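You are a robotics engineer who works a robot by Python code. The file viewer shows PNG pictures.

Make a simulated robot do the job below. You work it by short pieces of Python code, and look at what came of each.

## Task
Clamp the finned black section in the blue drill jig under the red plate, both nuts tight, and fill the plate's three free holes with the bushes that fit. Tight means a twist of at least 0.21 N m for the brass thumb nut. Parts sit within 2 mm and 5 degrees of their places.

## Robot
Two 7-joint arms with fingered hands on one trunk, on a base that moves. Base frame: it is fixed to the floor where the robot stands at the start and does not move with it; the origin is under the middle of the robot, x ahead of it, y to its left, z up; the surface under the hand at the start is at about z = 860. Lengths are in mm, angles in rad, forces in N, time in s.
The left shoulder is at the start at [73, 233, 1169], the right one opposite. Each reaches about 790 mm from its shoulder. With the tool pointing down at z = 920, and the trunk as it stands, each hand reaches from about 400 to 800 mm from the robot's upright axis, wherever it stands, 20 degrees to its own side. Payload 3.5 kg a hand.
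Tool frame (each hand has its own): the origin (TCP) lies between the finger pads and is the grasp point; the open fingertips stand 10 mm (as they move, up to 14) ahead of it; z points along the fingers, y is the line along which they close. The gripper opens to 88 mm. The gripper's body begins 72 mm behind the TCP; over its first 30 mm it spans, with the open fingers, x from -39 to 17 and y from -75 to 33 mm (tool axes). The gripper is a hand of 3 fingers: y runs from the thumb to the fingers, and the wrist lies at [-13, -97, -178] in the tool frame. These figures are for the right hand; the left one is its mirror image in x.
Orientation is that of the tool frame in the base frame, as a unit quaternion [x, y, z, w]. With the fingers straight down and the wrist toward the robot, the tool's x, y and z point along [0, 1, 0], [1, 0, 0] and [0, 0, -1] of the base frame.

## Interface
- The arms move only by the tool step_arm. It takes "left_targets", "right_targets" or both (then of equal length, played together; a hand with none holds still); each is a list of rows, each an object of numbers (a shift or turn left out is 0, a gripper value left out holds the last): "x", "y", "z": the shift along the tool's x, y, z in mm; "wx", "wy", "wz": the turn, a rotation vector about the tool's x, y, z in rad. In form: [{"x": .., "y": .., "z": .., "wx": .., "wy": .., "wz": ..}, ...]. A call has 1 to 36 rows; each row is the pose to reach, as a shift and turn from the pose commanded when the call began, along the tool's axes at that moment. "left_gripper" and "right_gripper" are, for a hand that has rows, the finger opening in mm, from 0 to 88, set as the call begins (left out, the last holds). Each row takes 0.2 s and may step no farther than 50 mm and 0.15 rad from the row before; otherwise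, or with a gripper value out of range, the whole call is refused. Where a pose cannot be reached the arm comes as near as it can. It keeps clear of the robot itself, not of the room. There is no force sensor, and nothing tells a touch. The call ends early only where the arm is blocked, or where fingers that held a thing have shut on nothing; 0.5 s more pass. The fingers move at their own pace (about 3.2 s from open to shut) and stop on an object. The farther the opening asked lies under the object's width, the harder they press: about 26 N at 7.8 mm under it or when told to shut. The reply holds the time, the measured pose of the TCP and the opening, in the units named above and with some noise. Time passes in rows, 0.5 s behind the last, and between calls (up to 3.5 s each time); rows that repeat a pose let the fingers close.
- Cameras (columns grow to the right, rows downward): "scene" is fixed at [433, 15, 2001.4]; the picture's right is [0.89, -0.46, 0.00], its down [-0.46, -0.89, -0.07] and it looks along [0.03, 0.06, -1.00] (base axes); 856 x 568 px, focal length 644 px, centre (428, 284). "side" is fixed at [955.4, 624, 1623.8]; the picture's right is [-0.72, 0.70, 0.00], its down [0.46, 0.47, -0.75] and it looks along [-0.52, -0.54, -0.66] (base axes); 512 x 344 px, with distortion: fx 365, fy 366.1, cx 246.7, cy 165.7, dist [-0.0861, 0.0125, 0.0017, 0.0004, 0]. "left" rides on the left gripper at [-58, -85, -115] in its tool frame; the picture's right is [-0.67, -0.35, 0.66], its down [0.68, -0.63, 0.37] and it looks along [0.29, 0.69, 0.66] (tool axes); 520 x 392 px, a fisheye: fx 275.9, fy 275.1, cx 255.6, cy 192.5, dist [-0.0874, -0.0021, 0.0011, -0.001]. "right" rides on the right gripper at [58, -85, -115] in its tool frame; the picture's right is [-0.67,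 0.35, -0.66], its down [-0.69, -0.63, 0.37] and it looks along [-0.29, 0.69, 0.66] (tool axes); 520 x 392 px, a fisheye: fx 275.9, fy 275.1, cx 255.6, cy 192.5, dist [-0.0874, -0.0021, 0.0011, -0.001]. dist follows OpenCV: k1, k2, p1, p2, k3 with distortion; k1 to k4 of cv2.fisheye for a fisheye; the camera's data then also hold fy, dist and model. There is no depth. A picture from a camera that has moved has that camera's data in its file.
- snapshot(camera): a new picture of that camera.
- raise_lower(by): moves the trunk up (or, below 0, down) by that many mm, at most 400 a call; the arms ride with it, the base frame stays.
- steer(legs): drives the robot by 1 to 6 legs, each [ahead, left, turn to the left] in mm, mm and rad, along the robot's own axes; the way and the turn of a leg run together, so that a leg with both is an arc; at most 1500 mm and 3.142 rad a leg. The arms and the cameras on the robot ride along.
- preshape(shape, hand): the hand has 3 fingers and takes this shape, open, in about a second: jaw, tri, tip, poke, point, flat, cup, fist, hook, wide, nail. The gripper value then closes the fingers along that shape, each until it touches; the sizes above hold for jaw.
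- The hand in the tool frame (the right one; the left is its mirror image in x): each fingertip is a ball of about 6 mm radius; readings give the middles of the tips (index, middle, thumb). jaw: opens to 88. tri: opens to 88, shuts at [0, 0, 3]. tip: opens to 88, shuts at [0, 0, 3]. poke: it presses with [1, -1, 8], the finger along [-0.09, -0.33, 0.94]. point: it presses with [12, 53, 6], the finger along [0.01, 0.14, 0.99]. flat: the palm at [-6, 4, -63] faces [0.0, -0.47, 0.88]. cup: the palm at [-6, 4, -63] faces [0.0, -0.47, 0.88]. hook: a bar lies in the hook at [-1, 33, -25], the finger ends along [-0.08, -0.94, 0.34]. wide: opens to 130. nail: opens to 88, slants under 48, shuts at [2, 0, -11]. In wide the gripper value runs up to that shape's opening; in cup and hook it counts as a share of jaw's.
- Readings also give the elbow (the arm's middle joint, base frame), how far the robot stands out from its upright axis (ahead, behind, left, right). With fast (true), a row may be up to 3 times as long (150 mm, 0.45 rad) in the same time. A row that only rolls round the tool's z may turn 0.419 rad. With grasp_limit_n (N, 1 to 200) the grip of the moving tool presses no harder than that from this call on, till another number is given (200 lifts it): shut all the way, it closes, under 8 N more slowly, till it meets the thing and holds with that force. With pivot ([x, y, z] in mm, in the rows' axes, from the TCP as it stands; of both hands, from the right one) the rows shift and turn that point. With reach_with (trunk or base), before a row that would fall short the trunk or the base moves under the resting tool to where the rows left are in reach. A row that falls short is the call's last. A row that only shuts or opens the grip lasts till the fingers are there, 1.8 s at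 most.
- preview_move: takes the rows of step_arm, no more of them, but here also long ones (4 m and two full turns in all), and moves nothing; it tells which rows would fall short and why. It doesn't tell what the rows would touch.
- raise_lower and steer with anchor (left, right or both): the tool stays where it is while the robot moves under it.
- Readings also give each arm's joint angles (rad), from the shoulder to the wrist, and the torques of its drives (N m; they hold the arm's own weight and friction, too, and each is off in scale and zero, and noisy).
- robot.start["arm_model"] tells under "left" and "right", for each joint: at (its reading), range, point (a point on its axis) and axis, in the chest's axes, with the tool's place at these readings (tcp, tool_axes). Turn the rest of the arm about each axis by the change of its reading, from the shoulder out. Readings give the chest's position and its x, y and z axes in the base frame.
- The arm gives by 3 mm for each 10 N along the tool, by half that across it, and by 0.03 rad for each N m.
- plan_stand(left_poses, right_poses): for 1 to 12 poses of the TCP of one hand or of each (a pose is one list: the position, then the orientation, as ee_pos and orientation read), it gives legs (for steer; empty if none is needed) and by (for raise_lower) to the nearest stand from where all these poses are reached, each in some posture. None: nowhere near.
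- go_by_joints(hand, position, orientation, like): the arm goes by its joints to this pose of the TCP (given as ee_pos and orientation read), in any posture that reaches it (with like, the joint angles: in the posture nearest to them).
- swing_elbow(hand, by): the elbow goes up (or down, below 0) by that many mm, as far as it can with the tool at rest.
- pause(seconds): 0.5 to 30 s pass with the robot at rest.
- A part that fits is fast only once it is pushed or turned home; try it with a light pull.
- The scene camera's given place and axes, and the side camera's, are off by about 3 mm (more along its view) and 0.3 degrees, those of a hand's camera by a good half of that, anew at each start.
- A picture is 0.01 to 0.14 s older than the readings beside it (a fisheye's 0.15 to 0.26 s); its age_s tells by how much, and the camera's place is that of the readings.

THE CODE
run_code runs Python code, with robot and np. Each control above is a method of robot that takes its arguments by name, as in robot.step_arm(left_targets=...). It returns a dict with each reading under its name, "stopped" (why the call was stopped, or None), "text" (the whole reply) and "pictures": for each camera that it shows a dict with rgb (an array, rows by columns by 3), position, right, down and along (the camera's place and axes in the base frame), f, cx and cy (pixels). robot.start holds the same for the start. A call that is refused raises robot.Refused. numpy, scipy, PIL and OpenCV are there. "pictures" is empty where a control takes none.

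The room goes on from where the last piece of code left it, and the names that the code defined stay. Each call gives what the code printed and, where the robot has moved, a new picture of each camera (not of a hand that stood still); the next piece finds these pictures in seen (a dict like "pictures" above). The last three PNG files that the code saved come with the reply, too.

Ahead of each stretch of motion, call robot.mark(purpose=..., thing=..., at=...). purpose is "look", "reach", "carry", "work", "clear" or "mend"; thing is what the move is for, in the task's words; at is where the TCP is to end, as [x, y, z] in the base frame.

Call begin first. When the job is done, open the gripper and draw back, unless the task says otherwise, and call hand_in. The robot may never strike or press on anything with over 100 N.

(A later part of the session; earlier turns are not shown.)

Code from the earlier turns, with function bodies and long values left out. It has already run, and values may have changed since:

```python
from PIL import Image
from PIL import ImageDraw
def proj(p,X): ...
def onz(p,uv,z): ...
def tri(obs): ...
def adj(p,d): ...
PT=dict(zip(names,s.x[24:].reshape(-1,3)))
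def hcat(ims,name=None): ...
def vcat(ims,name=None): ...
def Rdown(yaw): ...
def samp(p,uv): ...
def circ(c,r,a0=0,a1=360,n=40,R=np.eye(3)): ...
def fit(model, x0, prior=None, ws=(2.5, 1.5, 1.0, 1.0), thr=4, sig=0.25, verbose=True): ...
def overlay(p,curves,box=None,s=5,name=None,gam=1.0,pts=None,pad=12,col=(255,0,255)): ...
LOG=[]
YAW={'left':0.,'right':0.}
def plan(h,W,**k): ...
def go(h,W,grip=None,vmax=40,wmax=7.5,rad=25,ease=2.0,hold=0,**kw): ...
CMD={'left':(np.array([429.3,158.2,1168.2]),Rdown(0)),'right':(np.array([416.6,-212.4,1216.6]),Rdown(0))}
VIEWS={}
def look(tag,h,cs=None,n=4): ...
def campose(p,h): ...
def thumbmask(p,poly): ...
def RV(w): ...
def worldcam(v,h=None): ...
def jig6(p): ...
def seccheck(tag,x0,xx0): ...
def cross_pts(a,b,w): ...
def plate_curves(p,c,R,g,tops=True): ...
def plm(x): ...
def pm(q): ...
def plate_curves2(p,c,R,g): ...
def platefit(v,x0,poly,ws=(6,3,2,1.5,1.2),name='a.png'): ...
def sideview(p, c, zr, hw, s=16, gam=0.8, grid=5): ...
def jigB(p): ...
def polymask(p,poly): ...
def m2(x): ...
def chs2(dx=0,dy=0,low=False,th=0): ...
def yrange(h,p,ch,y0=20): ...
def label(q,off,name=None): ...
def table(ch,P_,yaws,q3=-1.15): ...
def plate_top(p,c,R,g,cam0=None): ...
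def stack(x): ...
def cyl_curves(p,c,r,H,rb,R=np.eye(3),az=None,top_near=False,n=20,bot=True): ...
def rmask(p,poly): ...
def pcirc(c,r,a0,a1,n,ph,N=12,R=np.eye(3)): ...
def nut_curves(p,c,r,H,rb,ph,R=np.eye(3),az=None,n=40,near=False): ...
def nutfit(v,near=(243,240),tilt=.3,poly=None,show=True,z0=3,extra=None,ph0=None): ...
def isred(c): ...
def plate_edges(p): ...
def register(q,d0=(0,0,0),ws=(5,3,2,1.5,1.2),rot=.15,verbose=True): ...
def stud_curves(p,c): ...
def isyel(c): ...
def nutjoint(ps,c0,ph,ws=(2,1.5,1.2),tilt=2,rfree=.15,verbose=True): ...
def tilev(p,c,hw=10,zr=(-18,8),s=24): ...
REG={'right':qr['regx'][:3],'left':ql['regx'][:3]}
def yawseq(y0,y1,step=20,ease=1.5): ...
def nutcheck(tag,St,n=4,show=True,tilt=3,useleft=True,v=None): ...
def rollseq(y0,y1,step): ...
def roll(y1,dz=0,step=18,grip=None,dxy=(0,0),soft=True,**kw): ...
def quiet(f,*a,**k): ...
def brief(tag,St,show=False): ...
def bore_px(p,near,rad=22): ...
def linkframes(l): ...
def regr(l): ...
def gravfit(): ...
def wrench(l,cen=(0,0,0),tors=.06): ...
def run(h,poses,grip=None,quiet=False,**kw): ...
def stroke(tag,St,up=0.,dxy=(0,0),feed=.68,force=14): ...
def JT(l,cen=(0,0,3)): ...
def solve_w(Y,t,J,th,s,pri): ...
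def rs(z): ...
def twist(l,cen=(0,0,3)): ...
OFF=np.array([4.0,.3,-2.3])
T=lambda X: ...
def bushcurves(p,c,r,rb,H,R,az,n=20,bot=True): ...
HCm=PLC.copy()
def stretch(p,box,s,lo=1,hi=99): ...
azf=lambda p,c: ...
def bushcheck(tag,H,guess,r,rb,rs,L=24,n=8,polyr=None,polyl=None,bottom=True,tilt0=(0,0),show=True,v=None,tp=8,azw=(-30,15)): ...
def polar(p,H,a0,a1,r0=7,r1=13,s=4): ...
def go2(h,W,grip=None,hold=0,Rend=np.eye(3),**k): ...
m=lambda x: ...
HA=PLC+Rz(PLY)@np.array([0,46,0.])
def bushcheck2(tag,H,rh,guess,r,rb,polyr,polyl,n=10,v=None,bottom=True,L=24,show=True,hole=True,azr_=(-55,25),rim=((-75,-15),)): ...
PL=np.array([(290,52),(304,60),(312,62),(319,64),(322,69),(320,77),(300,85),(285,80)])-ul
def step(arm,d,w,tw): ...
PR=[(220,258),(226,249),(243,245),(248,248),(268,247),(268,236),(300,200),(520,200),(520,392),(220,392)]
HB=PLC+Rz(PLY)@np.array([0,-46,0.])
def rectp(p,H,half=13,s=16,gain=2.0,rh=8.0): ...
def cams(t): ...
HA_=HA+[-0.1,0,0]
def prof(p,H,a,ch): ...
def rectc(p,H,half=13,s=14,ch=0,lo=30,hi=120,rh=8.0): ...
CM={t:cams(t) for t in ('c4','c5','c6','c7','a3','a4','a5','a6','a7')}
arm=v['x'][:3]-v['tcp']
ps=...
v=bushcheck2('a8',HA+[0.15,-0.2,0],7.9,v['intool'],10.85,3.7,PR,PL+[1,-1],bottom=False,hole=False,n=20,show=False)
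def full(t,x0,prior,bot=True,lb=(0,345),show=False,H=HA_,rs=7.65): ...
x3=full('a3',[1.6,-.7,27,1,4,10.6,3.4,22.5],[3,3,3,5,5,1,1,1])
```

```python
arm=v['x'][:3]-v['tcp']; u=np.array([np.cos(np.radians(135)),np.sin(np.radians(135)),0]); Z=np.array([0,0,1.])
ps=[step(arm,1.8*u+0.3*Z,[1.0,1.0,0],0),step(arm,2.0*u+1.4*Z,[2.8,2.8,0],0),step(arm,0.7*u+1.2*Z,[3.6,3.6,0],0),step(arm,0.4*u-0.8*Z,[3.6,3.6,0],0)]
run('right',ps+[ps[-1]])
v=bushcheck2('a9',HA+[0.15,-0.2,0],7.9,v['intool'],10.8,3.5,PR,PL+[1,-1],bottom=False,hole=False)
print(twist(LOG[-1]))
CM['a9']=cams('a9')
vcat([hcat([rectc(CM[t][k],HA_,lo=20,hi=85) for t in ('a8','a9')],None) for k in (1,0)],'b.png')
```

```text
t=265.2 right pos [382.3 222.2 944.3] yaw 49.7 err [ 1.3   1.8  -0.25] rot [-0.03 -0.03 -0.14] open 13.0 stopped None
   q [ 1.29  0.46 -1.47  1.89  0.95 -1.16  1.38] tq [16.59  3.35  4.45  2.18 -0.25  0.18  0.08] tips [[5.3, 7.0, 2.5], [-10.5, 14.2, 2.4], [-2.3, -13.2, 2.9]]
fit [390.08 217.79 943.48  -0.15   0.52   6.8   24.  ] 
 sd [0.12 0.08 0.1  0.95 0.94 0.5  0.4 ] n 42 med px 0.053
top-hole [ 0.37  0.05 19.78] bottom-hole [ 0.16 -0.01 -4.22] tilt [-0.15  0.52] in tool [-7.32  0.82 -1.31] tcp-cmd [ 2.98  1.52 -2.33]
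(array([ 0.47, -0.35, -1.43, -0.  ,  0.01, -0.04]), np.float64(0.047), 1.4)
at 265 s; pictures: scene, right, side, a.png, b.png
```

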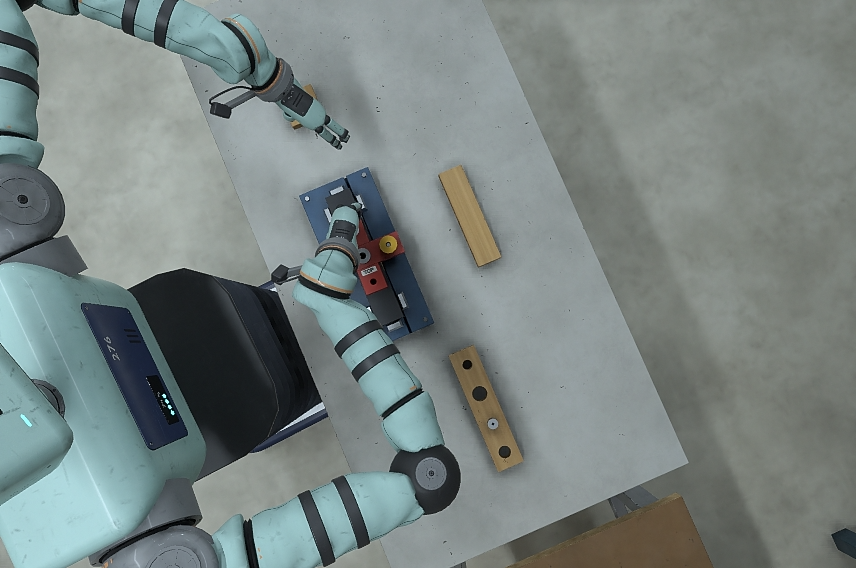

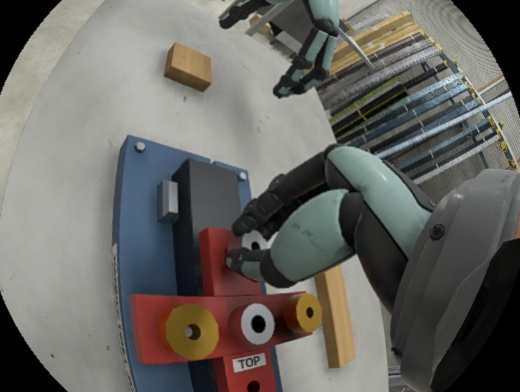

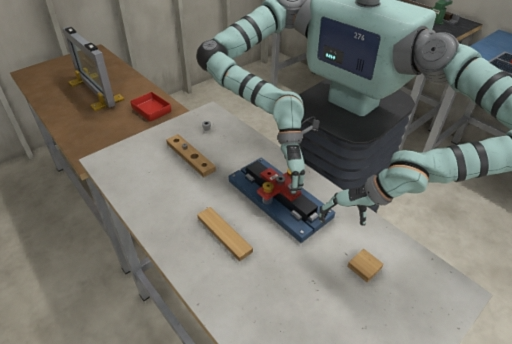

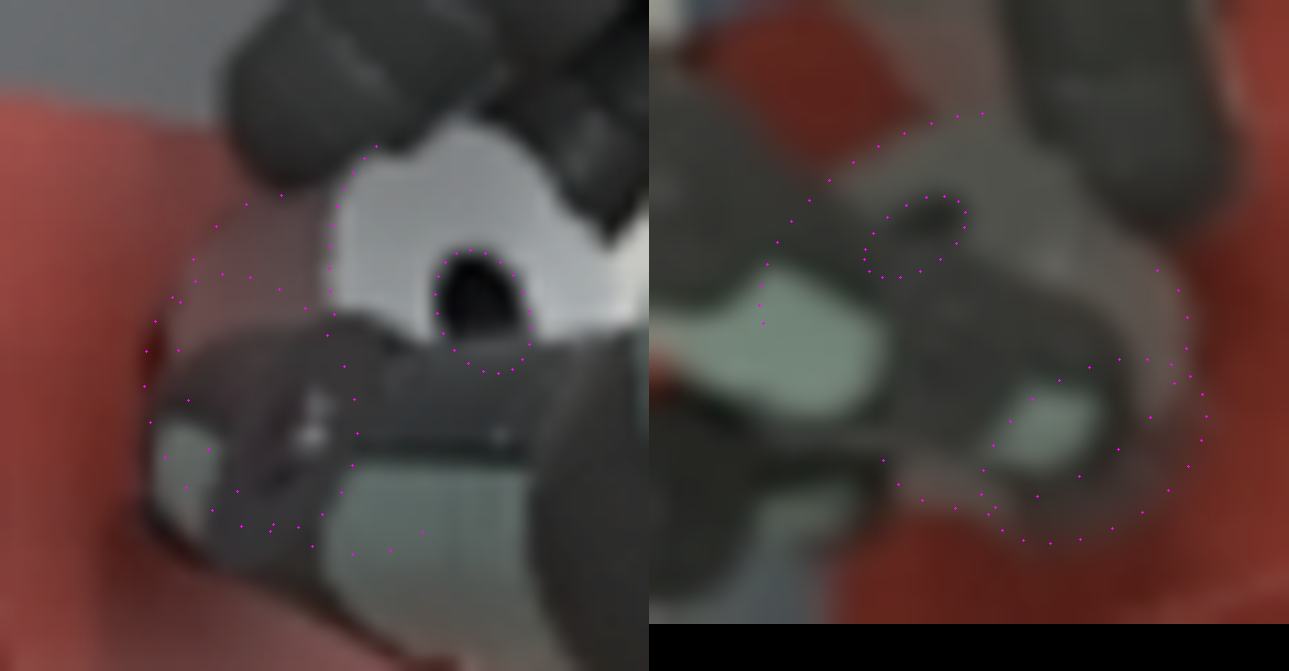

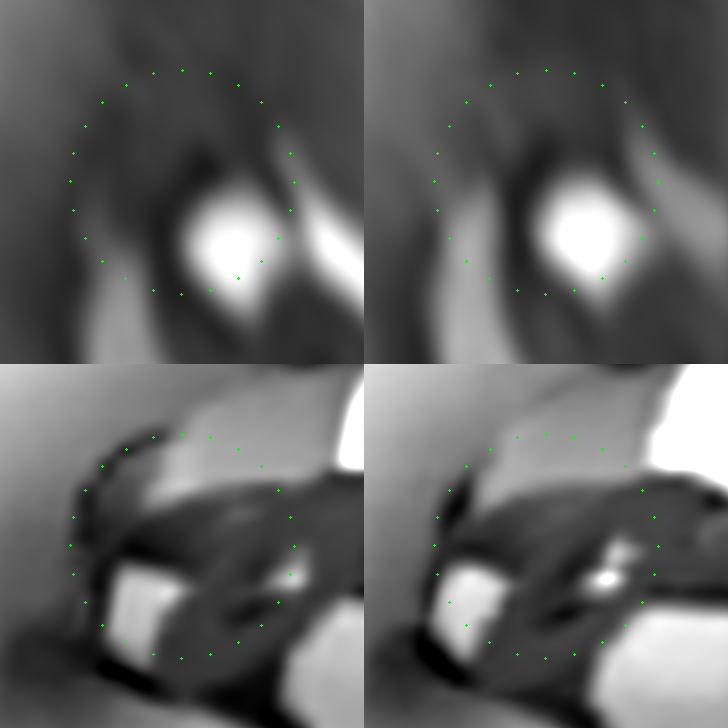

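```python
p0,R0=CMD['right']
run('right',[(p0+d,R0) for d in np.array([[-0.3,0,-2.5],[-0.4,0,-5.2],[-0.4,0,-7.4]])])
print(twist(LOG[-1]))
robot.mark(purpose='clear',thing='bush for the left hole',at=[float(a) for a in CMD['right'][0]+[0,0,38]])
run('right',[CMD['right']],grip=30)
v=bushcheck2('a10',HA+[0.15,-0.2,0],7.9,v['intool'],10.8,3.5,[(215,266),(226,259),(246,258),(268,254),(268,236),(300,200),(520,200),(520,392),(215,392)],PL+[-6,8],bottom=False,hole=False)
print(twist(LOG[-1]))
```

```text
t=266.2 right pos [380.2 222.2 937. ] yaw 49.7 err [-0.4   1.8  -0.15] rot [-0.03 -0.03 -0.14] open 13.3 stopped None
   q [ 1.28  0.46 -1.48  1.88  0.94 -1.15  1.38] tq [16.38  2.57  3.74  1.82 -0.11 -0.07  0.08] tips [[5.3, 7.0, 2.5], [-10.5, 14.2, 2.4], [-2.3, -13.2, 2.9]]
(array([-0.11, -0.63,  0.67,  0.01, -0.  ,  0.01]), np.float64(0.047), 1.2)
t=267.4 right pos [380.5 222.1 936.8] yaw 49.7 err [-0.1   1.7  -0.35] rot [-0.03 -0.03 -0.14] open 30.8 stopped None
   q [ 1.28  0.46 -1.48  1.88  0.94 -1.15  1.38] tq [16.48  2.42  3.98  1.92 -0.3   0.05  0.1 ] tips [[5.6, 22.1, 3.2], [-8.9, 21.0, 3.0], [0.0, -21.6, 2.4]]
fit [389.17 217.5  937.5   -2.52  -2.85   6.8   24.  ] 
 sd [0.15 0.07 0.14 1.08 0.75 0.5  0.4 ] n 59 med px 0.165
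top-hole [-0.54 -0.24 13.8 ] bottom-hole [  0.65  -1.29 -10.15] tilt [-2.52 -2.85] in tool [-6.53  0.42 -2.7 ] tcp-cmd [ 3.37  1.1  -2.3 ]
(array([ 0.26,  0.79,  0.67, -0.  , -0.01,  0.  ]), np.float64(0.047), 0.7)
at 267 s; pictures: scene, right, side, a.png
```

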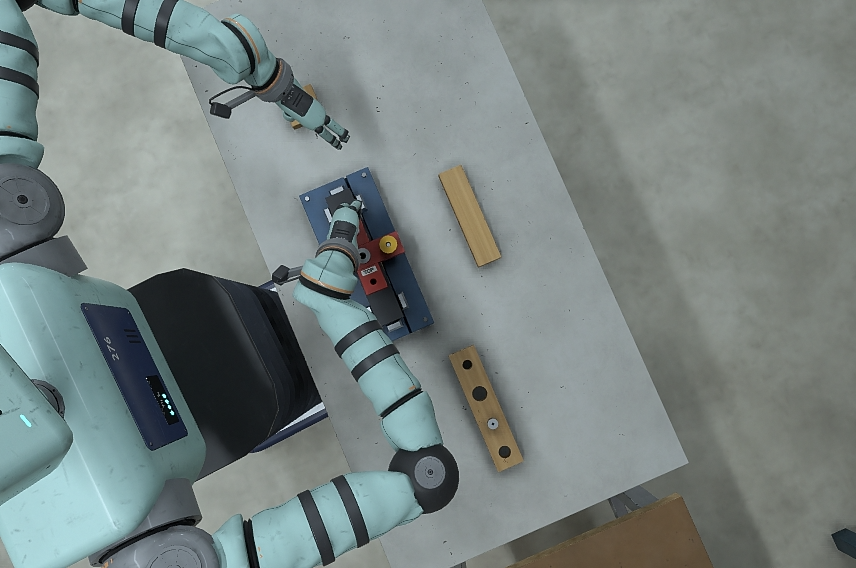

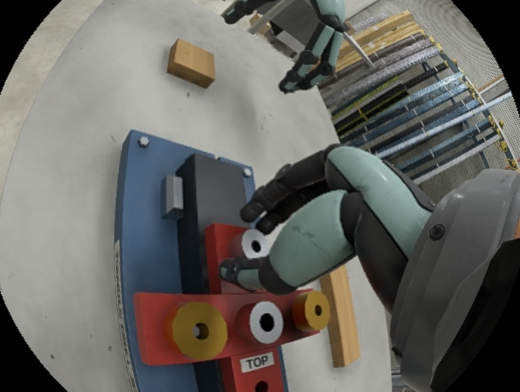

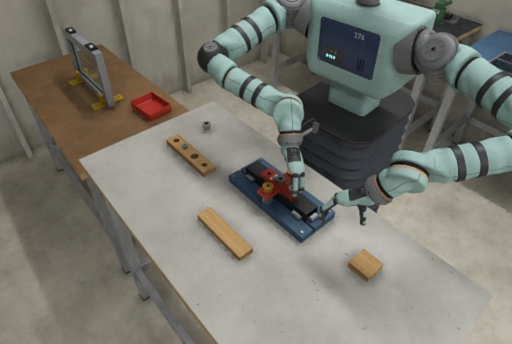

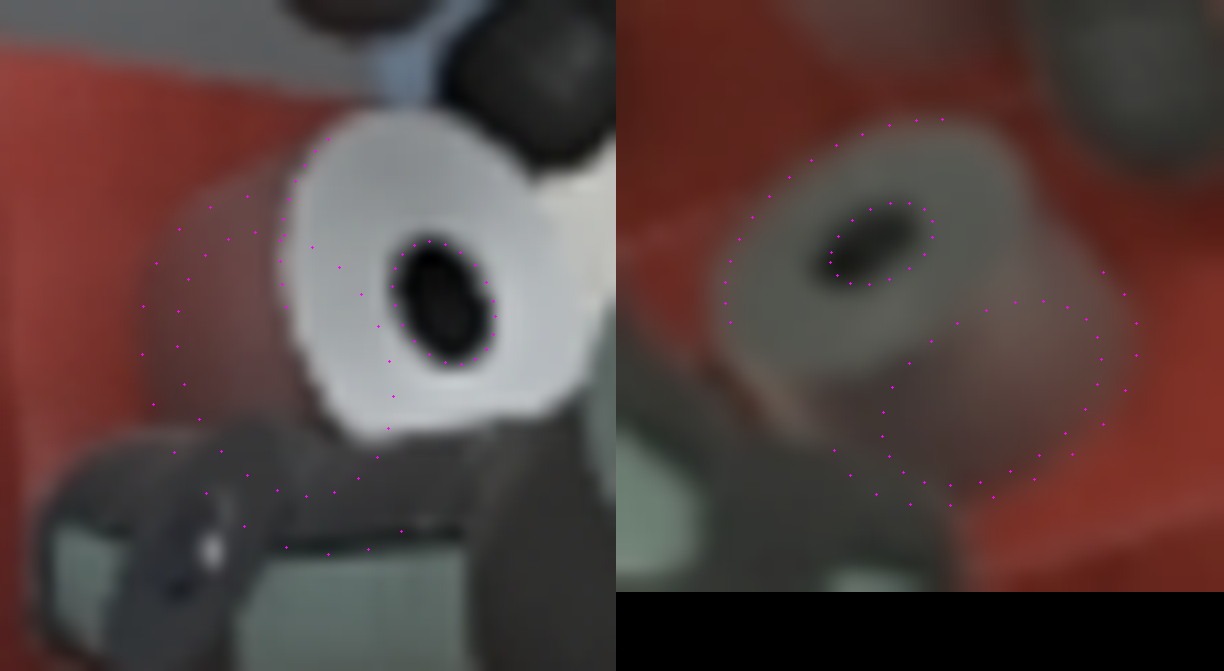

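```python
g=v['Rt'].T@(HA_+[0,0,13.2]-v['tcp'])
v=bushcheck2('a10',HA+[0.15,-0.2,0],7.9,g,10.8,3.5,[(215,266),(226,259),(246,258),(268,254),(268,236),(300,200),(520,200),(520,392),(215,392)],PL+[-6,8],bottom=False,hole=False,v=v)
print(proj(v['ql'],np.array([HB,HB+[0,0,28],HB+[0,-9,28]])))
BY=38
GB=PT['bushB']+np.array([0.5,0.8,0])-Rdown(BY)@np.array([-1.2,-0.3,-1.0])-OFF
p0=CMD['right'][0]; print(YAW)
W=[(p0+[0,0,40],YAW['right']),(np.r_[p0[0]+12,p0[1]-110,974],47),(GB+[0,0,60],BY),(GB+[0,0,26],BY)]
print(GB)
print(np.array([p for p,R in plan('right',W,vmax=36,wmax=7.5,rad=15,ease=2.0)]))
```

```text
fit [389.17 217.5  937.5   -2.55  -2.79   6.8   24.  ] 
 sd [0.15 0.07 0.14 1.08 0.75 0.5  0.4 ] n 59 med px 0.164
top-hole [-0.54 -0.24 13.8 ] bottom-hole [  0.63  -1.31 -10.15] tilt [-2.55 -2.79] in tool [-6.54  0.42 -2.7 ] tcp-cmd [ 3.37  1.1  -2.3 ]
[[326.51  28.39]
 [313.65  12.89]
 [313.05   9.96]]
{'left': -55, 'right': np.float64(49.88592414406449)}
[ 448.09 -179.21  891.88]
[[ 380.6   220.4   945.53]
 [ 380.78  218.71  970.42]
 [ 384.16  187.7   976.21]
 [ 387.8   154.39  975.26]
 [ 391.46  121.08  974.29]
 [ 396.88   88.07  972.29]
 [ 403.17   55.24  969.79]
 [ 409.46   22.4   967.28]
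 [ 415.75  -10.43  964.77]
 [ 422.04  -43.26  962.26]
 [ 428.33  -76.1   959.75]
 [ 434.62 -108.93  957.25]
 [ 440.92 -141.76  954.74]
 [ 447.09 -173.97  949.79]
 [ 448.09 -179.21  926.26]
 [ 448.09 -179.21  917.88]]
at 267 s; pictures: a.png
```

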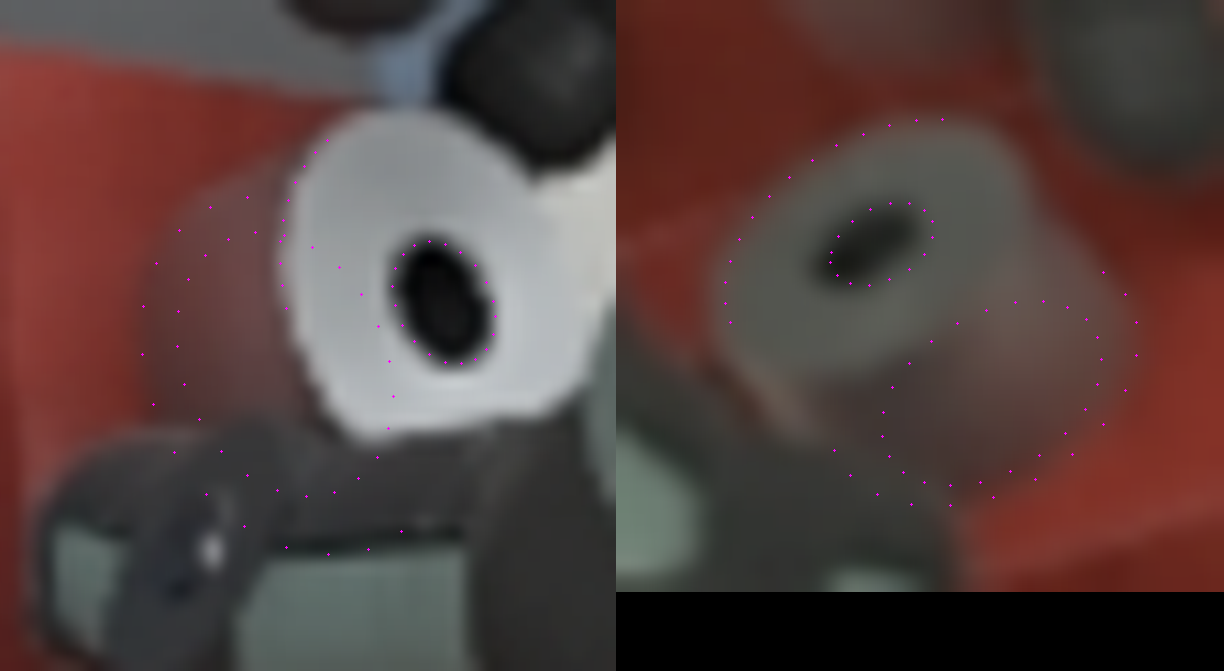

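```python
def onaxis(p,H,r,rb,rim=None):
    p=dict(p); p.pop('mask',None); az=azf(p,H); t=np.array([-np.sin(np.radians(az)),np.cos(np.radians(az)),0])
    m=lambda x:[(p,circ(H+x[0]*Z+x[1]*t,x[2],0,350,30))]+([(p,circ(H+x[0]*Z+x[1]*t,x[3],az+rim[0],az+rim[1],40))] if rim else [])
    return fit(m,[13.2,0,rb,r],prior=[3,3,1,.5],ws=(2,1.5,1,.8),thr=2,verbose=False)
for k in ('qr','ql'):
    print(k,'A',onaxis(v[k],HA_,10.8,3.4),'C',onaxis(v[k],HCm,13,5.6))
```

```text
qr A [13.29  0.31  3.69 10.8 ] C [13.35  0.69  5.67 13.  ]
ql A [14.5  -0.46  3.44 10.8 ] C [14.26 -0.26  4.96 13.  ]
at 267 s; pictures: none, as the robot has not moved
```

```python
robot.mark(purpose='reach',thing='bush for the right hole',at=[float(a) for a in GB])
go2('right',W,hold=1,vmax=36,rad=15)
v=look('b1','right',['right'],6); q=worldcam(v,'right'); pt,Rt=campose(v['right'],'right')
c0=pt+Rt@np.array([-1.2,-.3,25])
overlay(q,[circ(c0,8.6),circ(c0,2),circ(c0-[0,0,13],8.6)],s=8,name='a.png',gam=.8,box=(180,205,290,300)); print(proj(q,c0))
```

```text
t=271.3 right pos [ 448.7 -177.9  917.6] yaw 37.9 err [ 0.61  1.31 -0.28] rot [ 0.41  0.06 -0.1 ] open 30.9 stopped None
   q [ 1.19  1.44 -1.68  1.87  1.48 -0.34  0.2 ] tq [12.4   7.74  3.47  0.18 -0.01  0.39  0.1 ] tips [[5.0, 20.9, 3.0], [-11.1, 20.6, 2.6], [0.0, -21.6, 2.4]]
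[222.12 251.22]
at 271 s; pictures: scene, right, side, a.png
```

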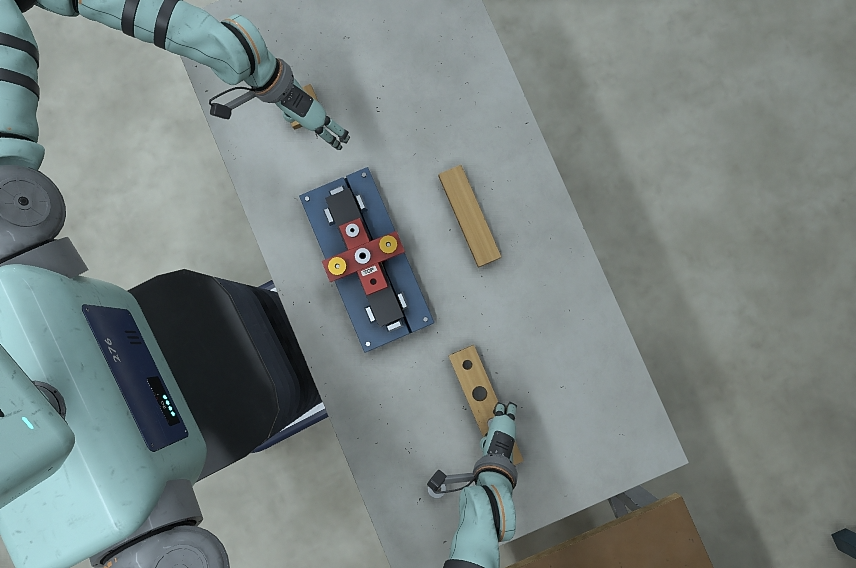

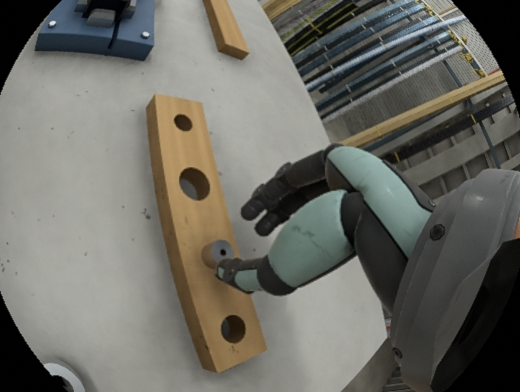

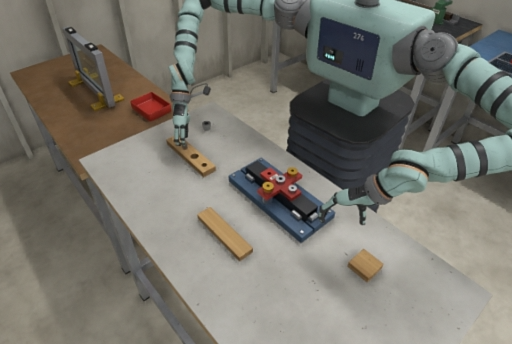

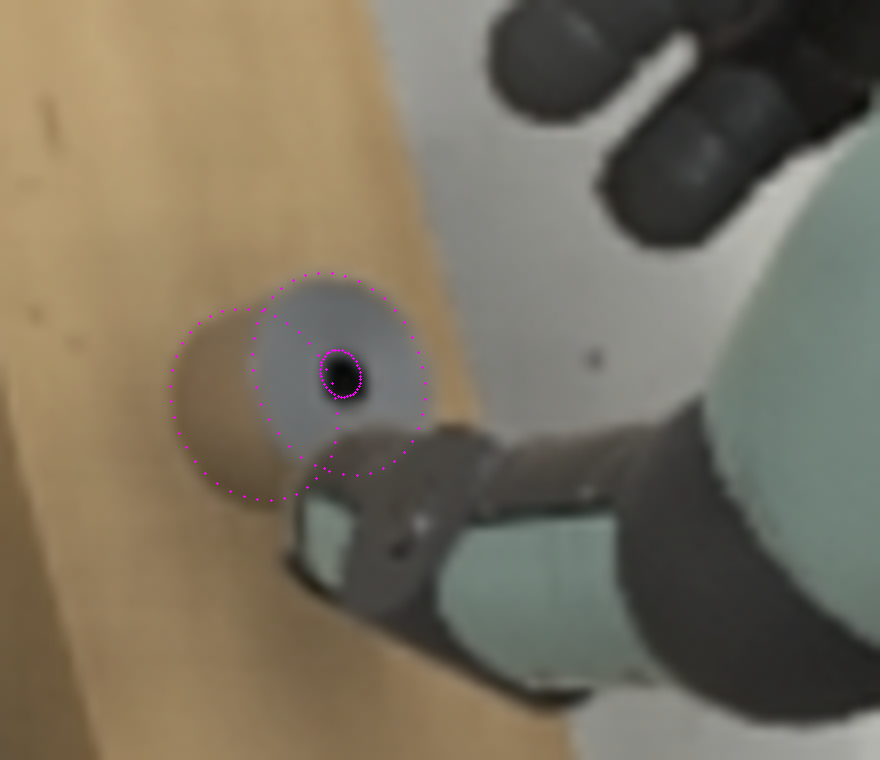

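```python
thumbmask(q,[(214,272),(219,258),(240,256),(262,254),(275,225),(300,200),(520,200),(520,392),(214,392)])
c0=onz(q,(222.4,251.7),pt[2]-25)-pt; az=azf(q,pt+c0)
m=lambda x:bushcurves(q,pt+x[:3],x[3],x[4],x[5],np.eye(3),az)
x=fit(m,np.r_[c0,8.7,2.1,13],prior=[9,9,.01,2,2,2],thr=2.5); t_=Rt.T@x[:3]; print(t_)
p=CMD['right'][0]+Rdown(BY)@(t_-np.array([-0.7,-0.3,-1.6]))
go('right',[(p,BY)],vmax=14)
w=look('b1b','right',['right'],4); q1=worldcam(w,'right'); pt1,Rt1=campose(w['right'],'right'); c1=pt1+Rt1@np.array([-0.7,-0.3,-1.6])
overlay(q1,[circ(c1,8.7),circ(c1,2.1),circ(c1-[0,0,13],8.7)],s=9,name='a.png',gam=.8,box=(205,205,295,285))
```

```text
fit [  0.65  -1.71 -25.     9.02   2.15  13.05] 
 sd [0.05 0.04 0.01 0.04 0.05 0.15] n 72 med px 0.067
[-1.83 -0.62 24.99]
t=272.6 right pos [ 448.5 -179.2  890.1] yaw 37.9 err [-0.04  1.1  -1.19] rot [ 0.41  0.06 -0.1 ] open 31.2 stopped None
   q [ 1.13  1.39 -1.68  1.82  1.42 -0.29  0.2 ] tq [11.97  7.75  2.41  0.26  0.1   0.04  0.11] tips [[5.0, 20.9, 3.0], [-11.1, 20.6, 2.6], [0.0, -21.6, 2.4]]
at 273 s; pictures: scene, right, side, a.png
```

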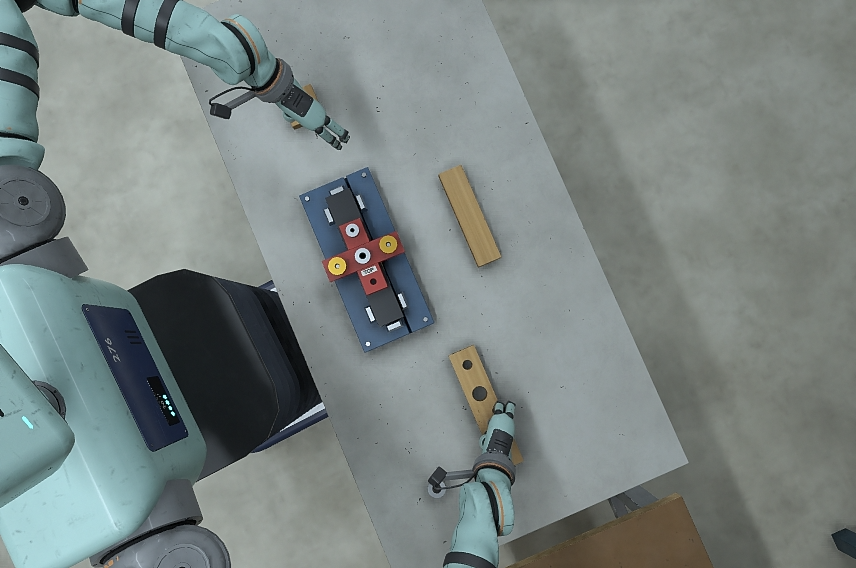

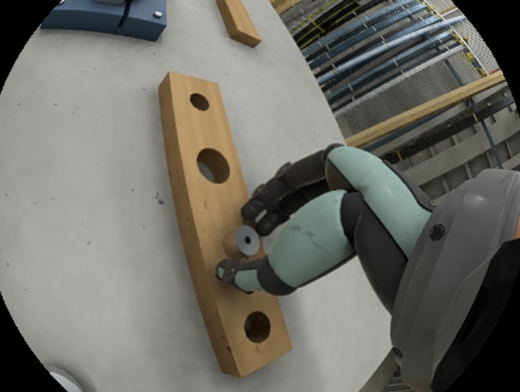

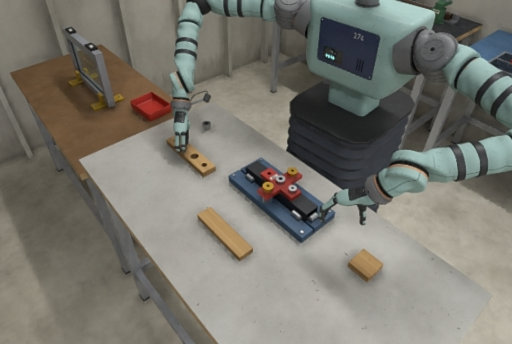

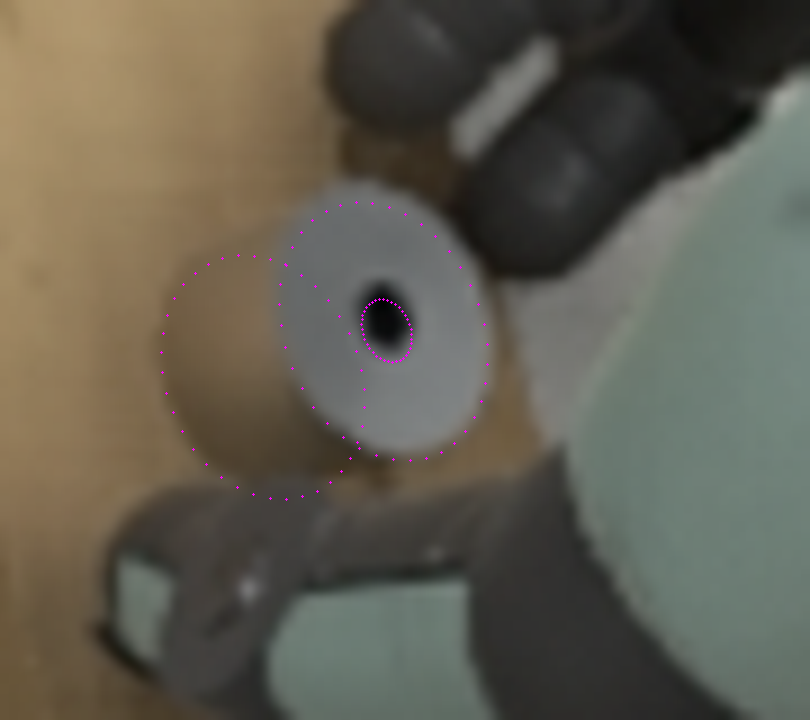

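```python
c0=onz(q1,(247.3,240.2),pt1[2]+1.6)-pt1; az=azf(q1,pt1+c0)
m=lambda x:bushcurves(q1,pt1+x[:3],x[3],x[4],x[5],np.eye(3),az)
x=fit(m,np.r_[c0,9.0,2.1,13],prior=[9,9,9,.02,2,2],thr=2.5); print(Rt1.T@x[:3])
run('right',[CMD['right']],grip=0,grasp_limit_n=9)
v=look('b2','right',['right'],6); q=worldcam(v,'right'); pt,Rt=campose(v['right'],'right')
c0=pt+x[:3]
overlay(q,[circ(c0,9),circ(c0,2.1),circ(c0-[0,0,13],9)],s=9,name='a.png',gam=.8,box=(205,205,295,285)); print(proj(q,c0)); print(twist(LOG[-1]))
```

```text
fit [-1.49 -0.01  3.75  9.    2.13 12.72] 
 sd [0.45 0.05 0.48 0.02 0.05 0.14] n 83 med px 0.121
[ 0.92 -1.16 -3.75]
t=274.5 right pos [ 448.1 -179.6  890.3] yaw 38.0 err [-0.44  0.7  -0.99] rot [0.46 0.16 0.05] open 8.0 stopped None
   q [ 1.13  1.39 -1.68  1.82  1.42 -0.29  0.2 ] tq [12.49  7.12  2.48  0.42  0.11  0.1   0.07] tips [[5.8, 11.3, 4.1], [-10.3, 6.8, 2.8], [0.2, -12.8, 3.3]]
[247.41 239.72]
(array([0.23, 1.59, 5.24, 0.  , 0.01, 0.02]), np.float64(0.052), 2.3)
at 274 s; pictures: scene, right, side, a.png
```

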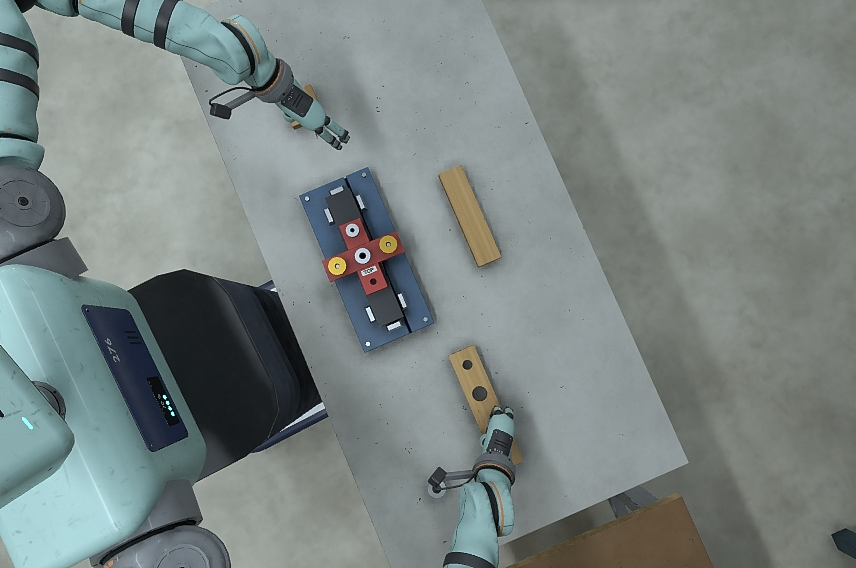

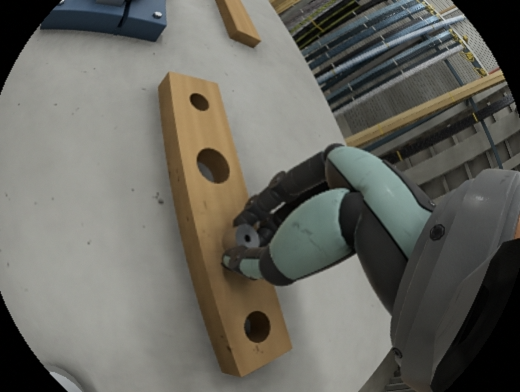

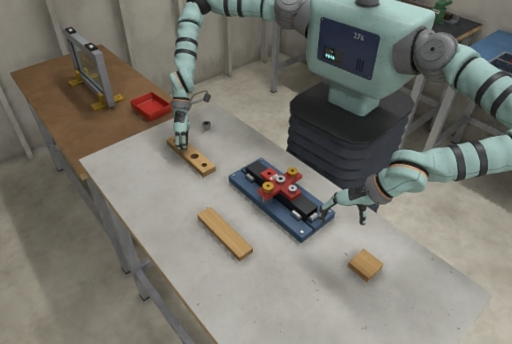

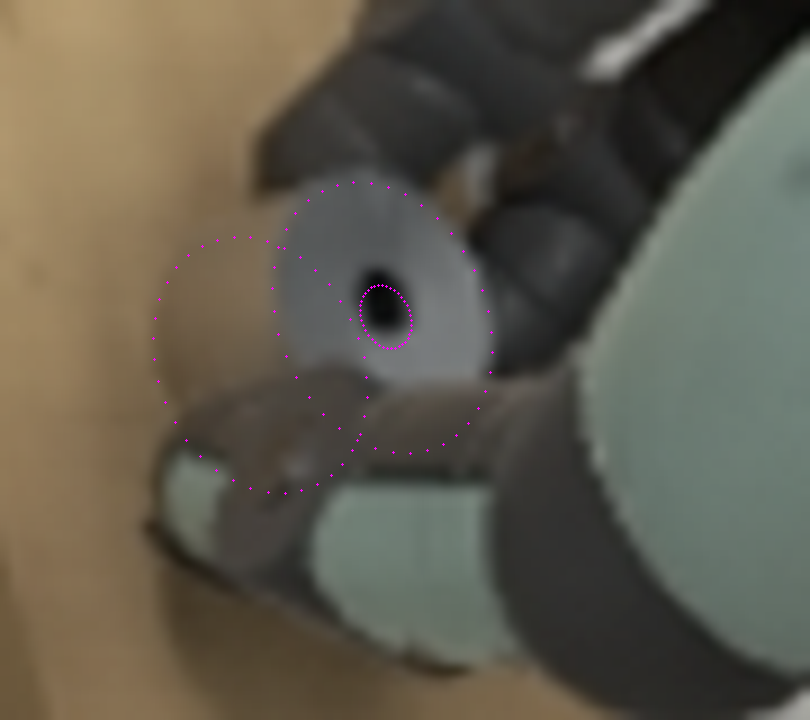

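```python
HB_=HB+[0,0.1,0]
tg=HB_+[0,0,27.5]-Rdown(BY)@np.array([1.0,-0.3,-3.2])-np.array([3.9,2.0,-1.9])
p0=CMD['right'][0]
robot.mark(purpose='carry',thing='bush for the right hole',at=[float(a) for a in tg])
first=[(p0+[0,0,z],Rdown(BY)) for z in (3,8,15)]
save=CMD['right']; CMD['right']=first[-1]
W=[(p0+[0,0,50],BY),(np.r_[p0[0]-20,p0[1]+80,962],BY),(np.r_[tg[0],tg[1]-4,968],BY),(tg,BY)]
ps=plan('right',W,vmax=34,wmax=7.5,rad=14,ease=2); CMD['right']=save
print(np.array([p for p,R in ps])[-4:])
run('right',first+ps+[ps[-1]])
v=look('b3','right',['right','left'],14)
q0=worldcam(v,'right'); qr=register(q0,REG['right'],ws=(7,5,3,2,1.5,1.2)); ql=register(worldcam(v,'left'),REG['left'])
boxl=(298,0,338,40)
hcat([stretch(ql,boxl,20,1,95),stretch(qr,(205,210,285,290),10,1,95)],'a.png')
```

```text
[[389.52  71.3  966.68]
 [382.33 102.94 967.54]
 [378.49 122.04 957.82]
 [378.49 123.79 949.9 ]]
t=278.4 right pos [379.5 126.3 950.1] yaw 37.9 err [1.01 2.51 0.2 ] rot [ 0.41  0.06 -0.1 ] open 8.7 stopped None
   q [ 1.26  0.72 -1.49  2.14  0.97 -1.3   1.6 ] tq [15.11  3.83  3.83  1.92 -0.42  0.    0.07] tips [[6.3, 11.3, 2.4], [-9.9, 6.9, 3.0], [0.2, -12.8, 3.3]]
reg [ 2.76 -0.75 -2.08 -0.19  0.05  0.08] n 160 med 0.14
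reg [ 2.06 -1.81  0.92  0.77  0.3   0.18] n 199 med 0.16
at 278 s; pictures: scene, right, side, a.png
```

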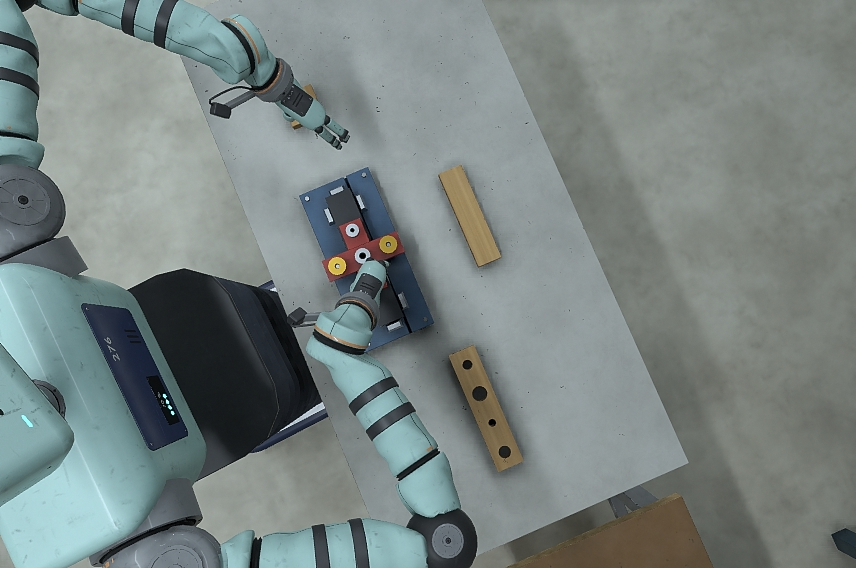

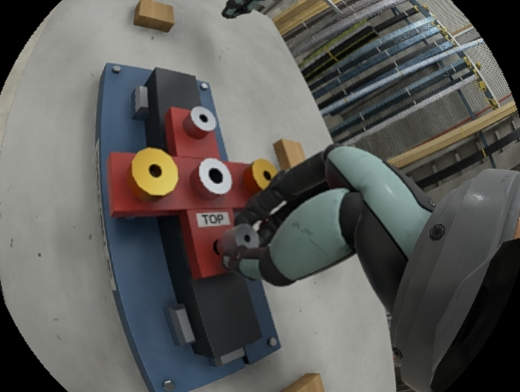

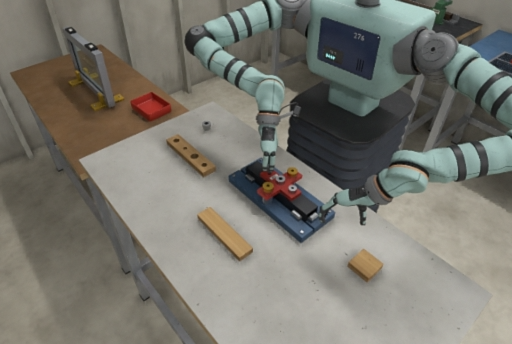

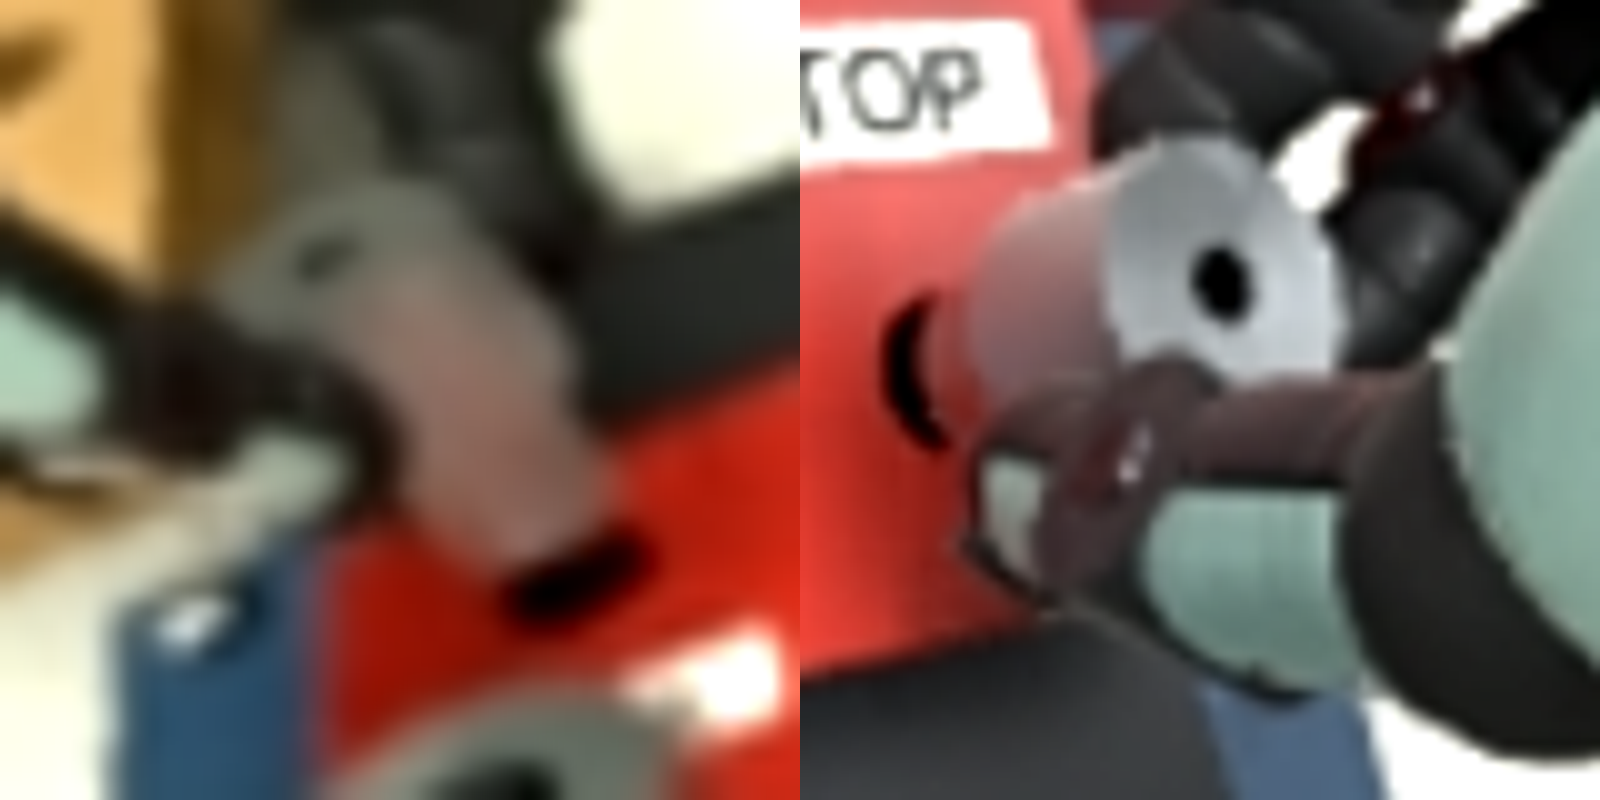

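```python
def fullB(t,c,tilt=(0,0),bot=True,show=True,H=None,dl=None,v=None):
    H=HB_; w=VIEWS[t]; q0=worldcam(w,'right'); qr=register(q0,REG['right'],ws=(7,5,3,2,1.5,1.2),verbose=False); ql=register(worldcam(w,'left'),REG['left'],verbose=False)
    pt,Rt=campose(w['right'],'right'); D=RV(qr['regx'][3:]); tcp=qr['position']+D@(pt-q0['position']); Rt=D@Rt
    c0=H+[0,0,22]; azr,azl=azf(qr,c0),azf(ql,c0)
    if dl is None:
        for p,a0,a1 in ((qr,azr-65,azr+60),(ql,azl-85,azl+85)):
            xh=fit(lambda y:[(p,circ(H+np.r_[y[:2],0],5.45,a0,a1,20))],[0,0],prior=[1,1],ws=(1.2,1,.8),verbose=False); print('hole seen at',xh,fit.sd)
        dl=xh
    ql=adj(ql,np.r_[-np.array(dl),0,0,0,0])
    def m(x):
        R=RV([x[3],x[4],0]); c=H+x[:3]; r,rb,L=x[5:8]; b=c-L*R[:,2]; hb=c-13*R[:,2]
        o=[(qr,circ(c,rb,0,345,14,R)),(qr,circ(c,r,azr-60,azr+20,12,R)),(qr,circ(c,r,azr-205,azr-100,14,R)),(qr,circ(hb,r,azr-88,azr-0,14,R)),(ql,circ(c,r,azl+95,azl+265,16,R)),(ql,circ(hb,r,azl+70,azl+95,4,R))]
        if bot: o+=[(ql,circ(b,5.2,azl-70,azl+70,12,R)),(qr,circ(b,5.2,azr-45,azr+45,12,R))]
        return o
    x=fit(m,np.r_[c,tilt,8.9,2.1,23.1],prior=[3,3,3,5,5,.3,.3,.15],thr=1.5,ws=(2,1.5,1.2,1,.8),verbose=False); R=RV([x[3],x[4],0])
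    print(t,x,'bottom',x[:3]-x[7]*R[:,2],'sd',fit.sd[:5],'\n in tool',Rt.T@(H+x[:3]-tcp),'tcp-cmd',tcp-w['cmd'][0])
    w.update(qr=qr,ql=ql,tcp=tcp,Rt=Rt,x=x,dl=dl,top=H+x[:3],bot=H+x[:3]-x[7]*R[:,2])
    if show: hcat([overlay(p,[X for p2,X in m(x) if p2 is p]+[circ(H,5.45,n=20),circ(H+x[:3],.1,n=2)],s=s_,gam=.8,pad=pad) for p,s_,pad in ((qr,13,10),(ql,20,6))],'a.png')
    return w
ul=np.array([298+330/20-.5,0+258/20-.5]); ur=np.array([205+421/10-.5,210+285/10-.5])
r_=tri([(ql,ul),(qr,ur)]); print(r_, r_[0]-HB_)
v=fullB('b3',r_[0]-HB_)
```

```text
(array([381.1 , 125.48, 951.7 ]), [array([-0.1, -0. ]), array([-0.1,  0. ])]) [-0.45 -0.92 28.  ]
hole seen at [ 0.16 -0.25] [0.06 0.08]
hole seen at [ 0.3  -0.69] [0.18 0.19]
b3 [ 0.18 -0.99 27.75  0.11  1.67  9.11  2.2  23.77] bottom [-0.51 -0.95  3.99] sd [0.14 0.06 0.13 0.39 0.42] 
 in tool [ 0.91  0.64 -2.32] tcp-cmd [ 3.29  0.49 -0.77]
at 278 s; pictures: a.png
```

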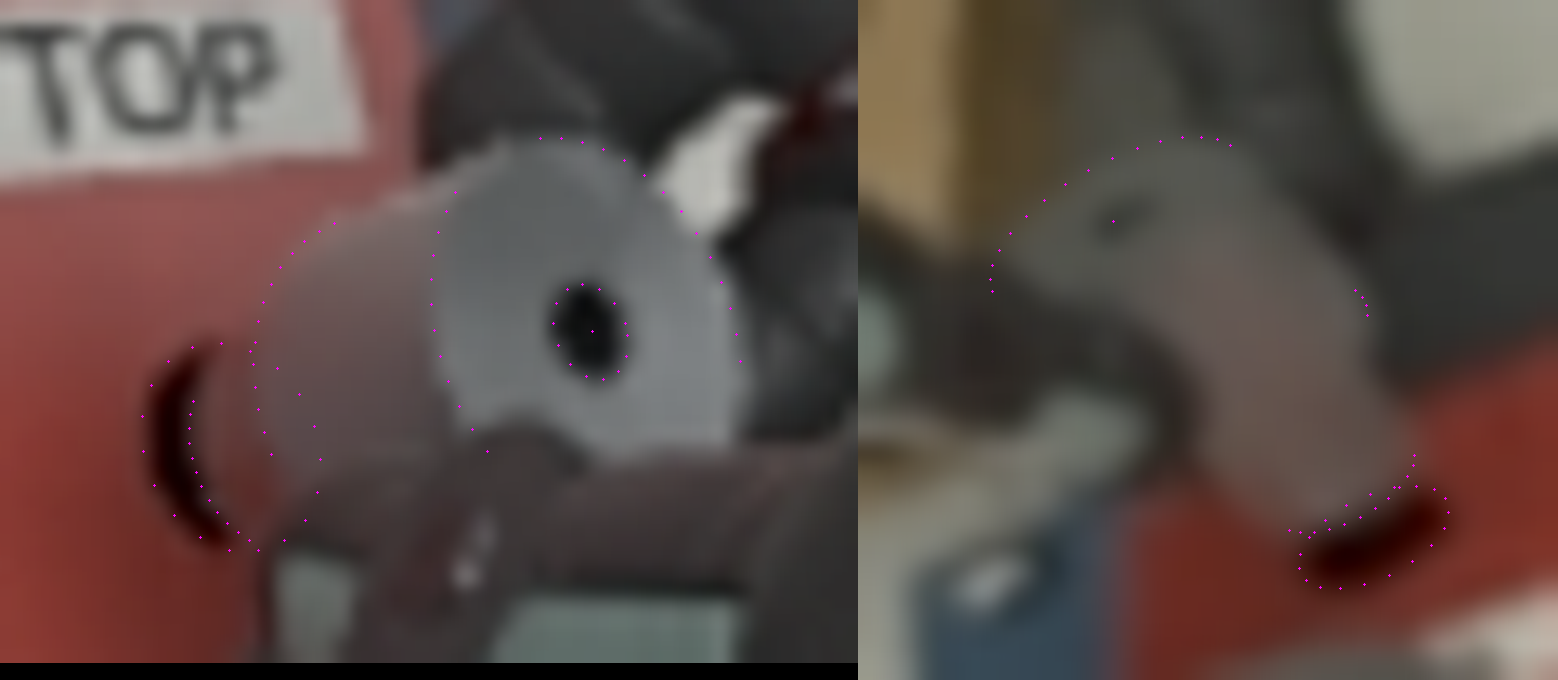

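```python
arm=v['bot']-v['tcp']
ps=[step(arm,[0.05,0.15,-2.2],[-2.2,1.4,0],0),step(arm,[0.1,0.3,-4.4],[-3.6,2.3,0],0),step(arm,[0.1,0.3,-6.0],[-3.6,2.3,0],0)]
run('right',ps+[ps[-1]])
dl=v['dl']; look('b4','right',['right','left'],14)
v=fullB('b4',[0.8,0.8,21.8],(-3.5,3.5),bot=False,dl=dl); print(twist(LOG[-1]))
hcat([rectc(v[k],HB_,half=10,s=20,lo=20,hi=85,rh=5.55) for k in ('ql','qr')],'b.png')
```

```text
t=279.4 right pos [380.3 128.  945.2] yaw 37.9 err [0.85 2.56 1.32] rot [ 0.04 -0.18  0.  ] open 8.1 stopped None
   q [ 1.31  0.68 -1.5   2.08  1.07 -1.34  1.58] tq [15.02  3.57  3.11  1.93  0.12  0.26  0.17] tips [[4.9, 10.7, 2.9], [-9.4, 6.4, 3.6], [0.2, -12.8, 3.3]]
b4 [ 0.66  1.4  22.9  -3.63  1.04  9.    2.14 23.1 ] bottom [ 0.25 -0.06 -0.15] sd [0.19 0.06 0.21 0.61 0.45] 
 in tool [ 1.15  0.13 -3.28] tcp-cmd [ 3.24  1.16 -0.52]
(array([ 1.39, -0.9 ,  2.58,  0.  ,  0.01,  0.06]), np.float64(0.048), 0.9)
at 279 s; pictures: scene, right, side, a.png, b.png
```

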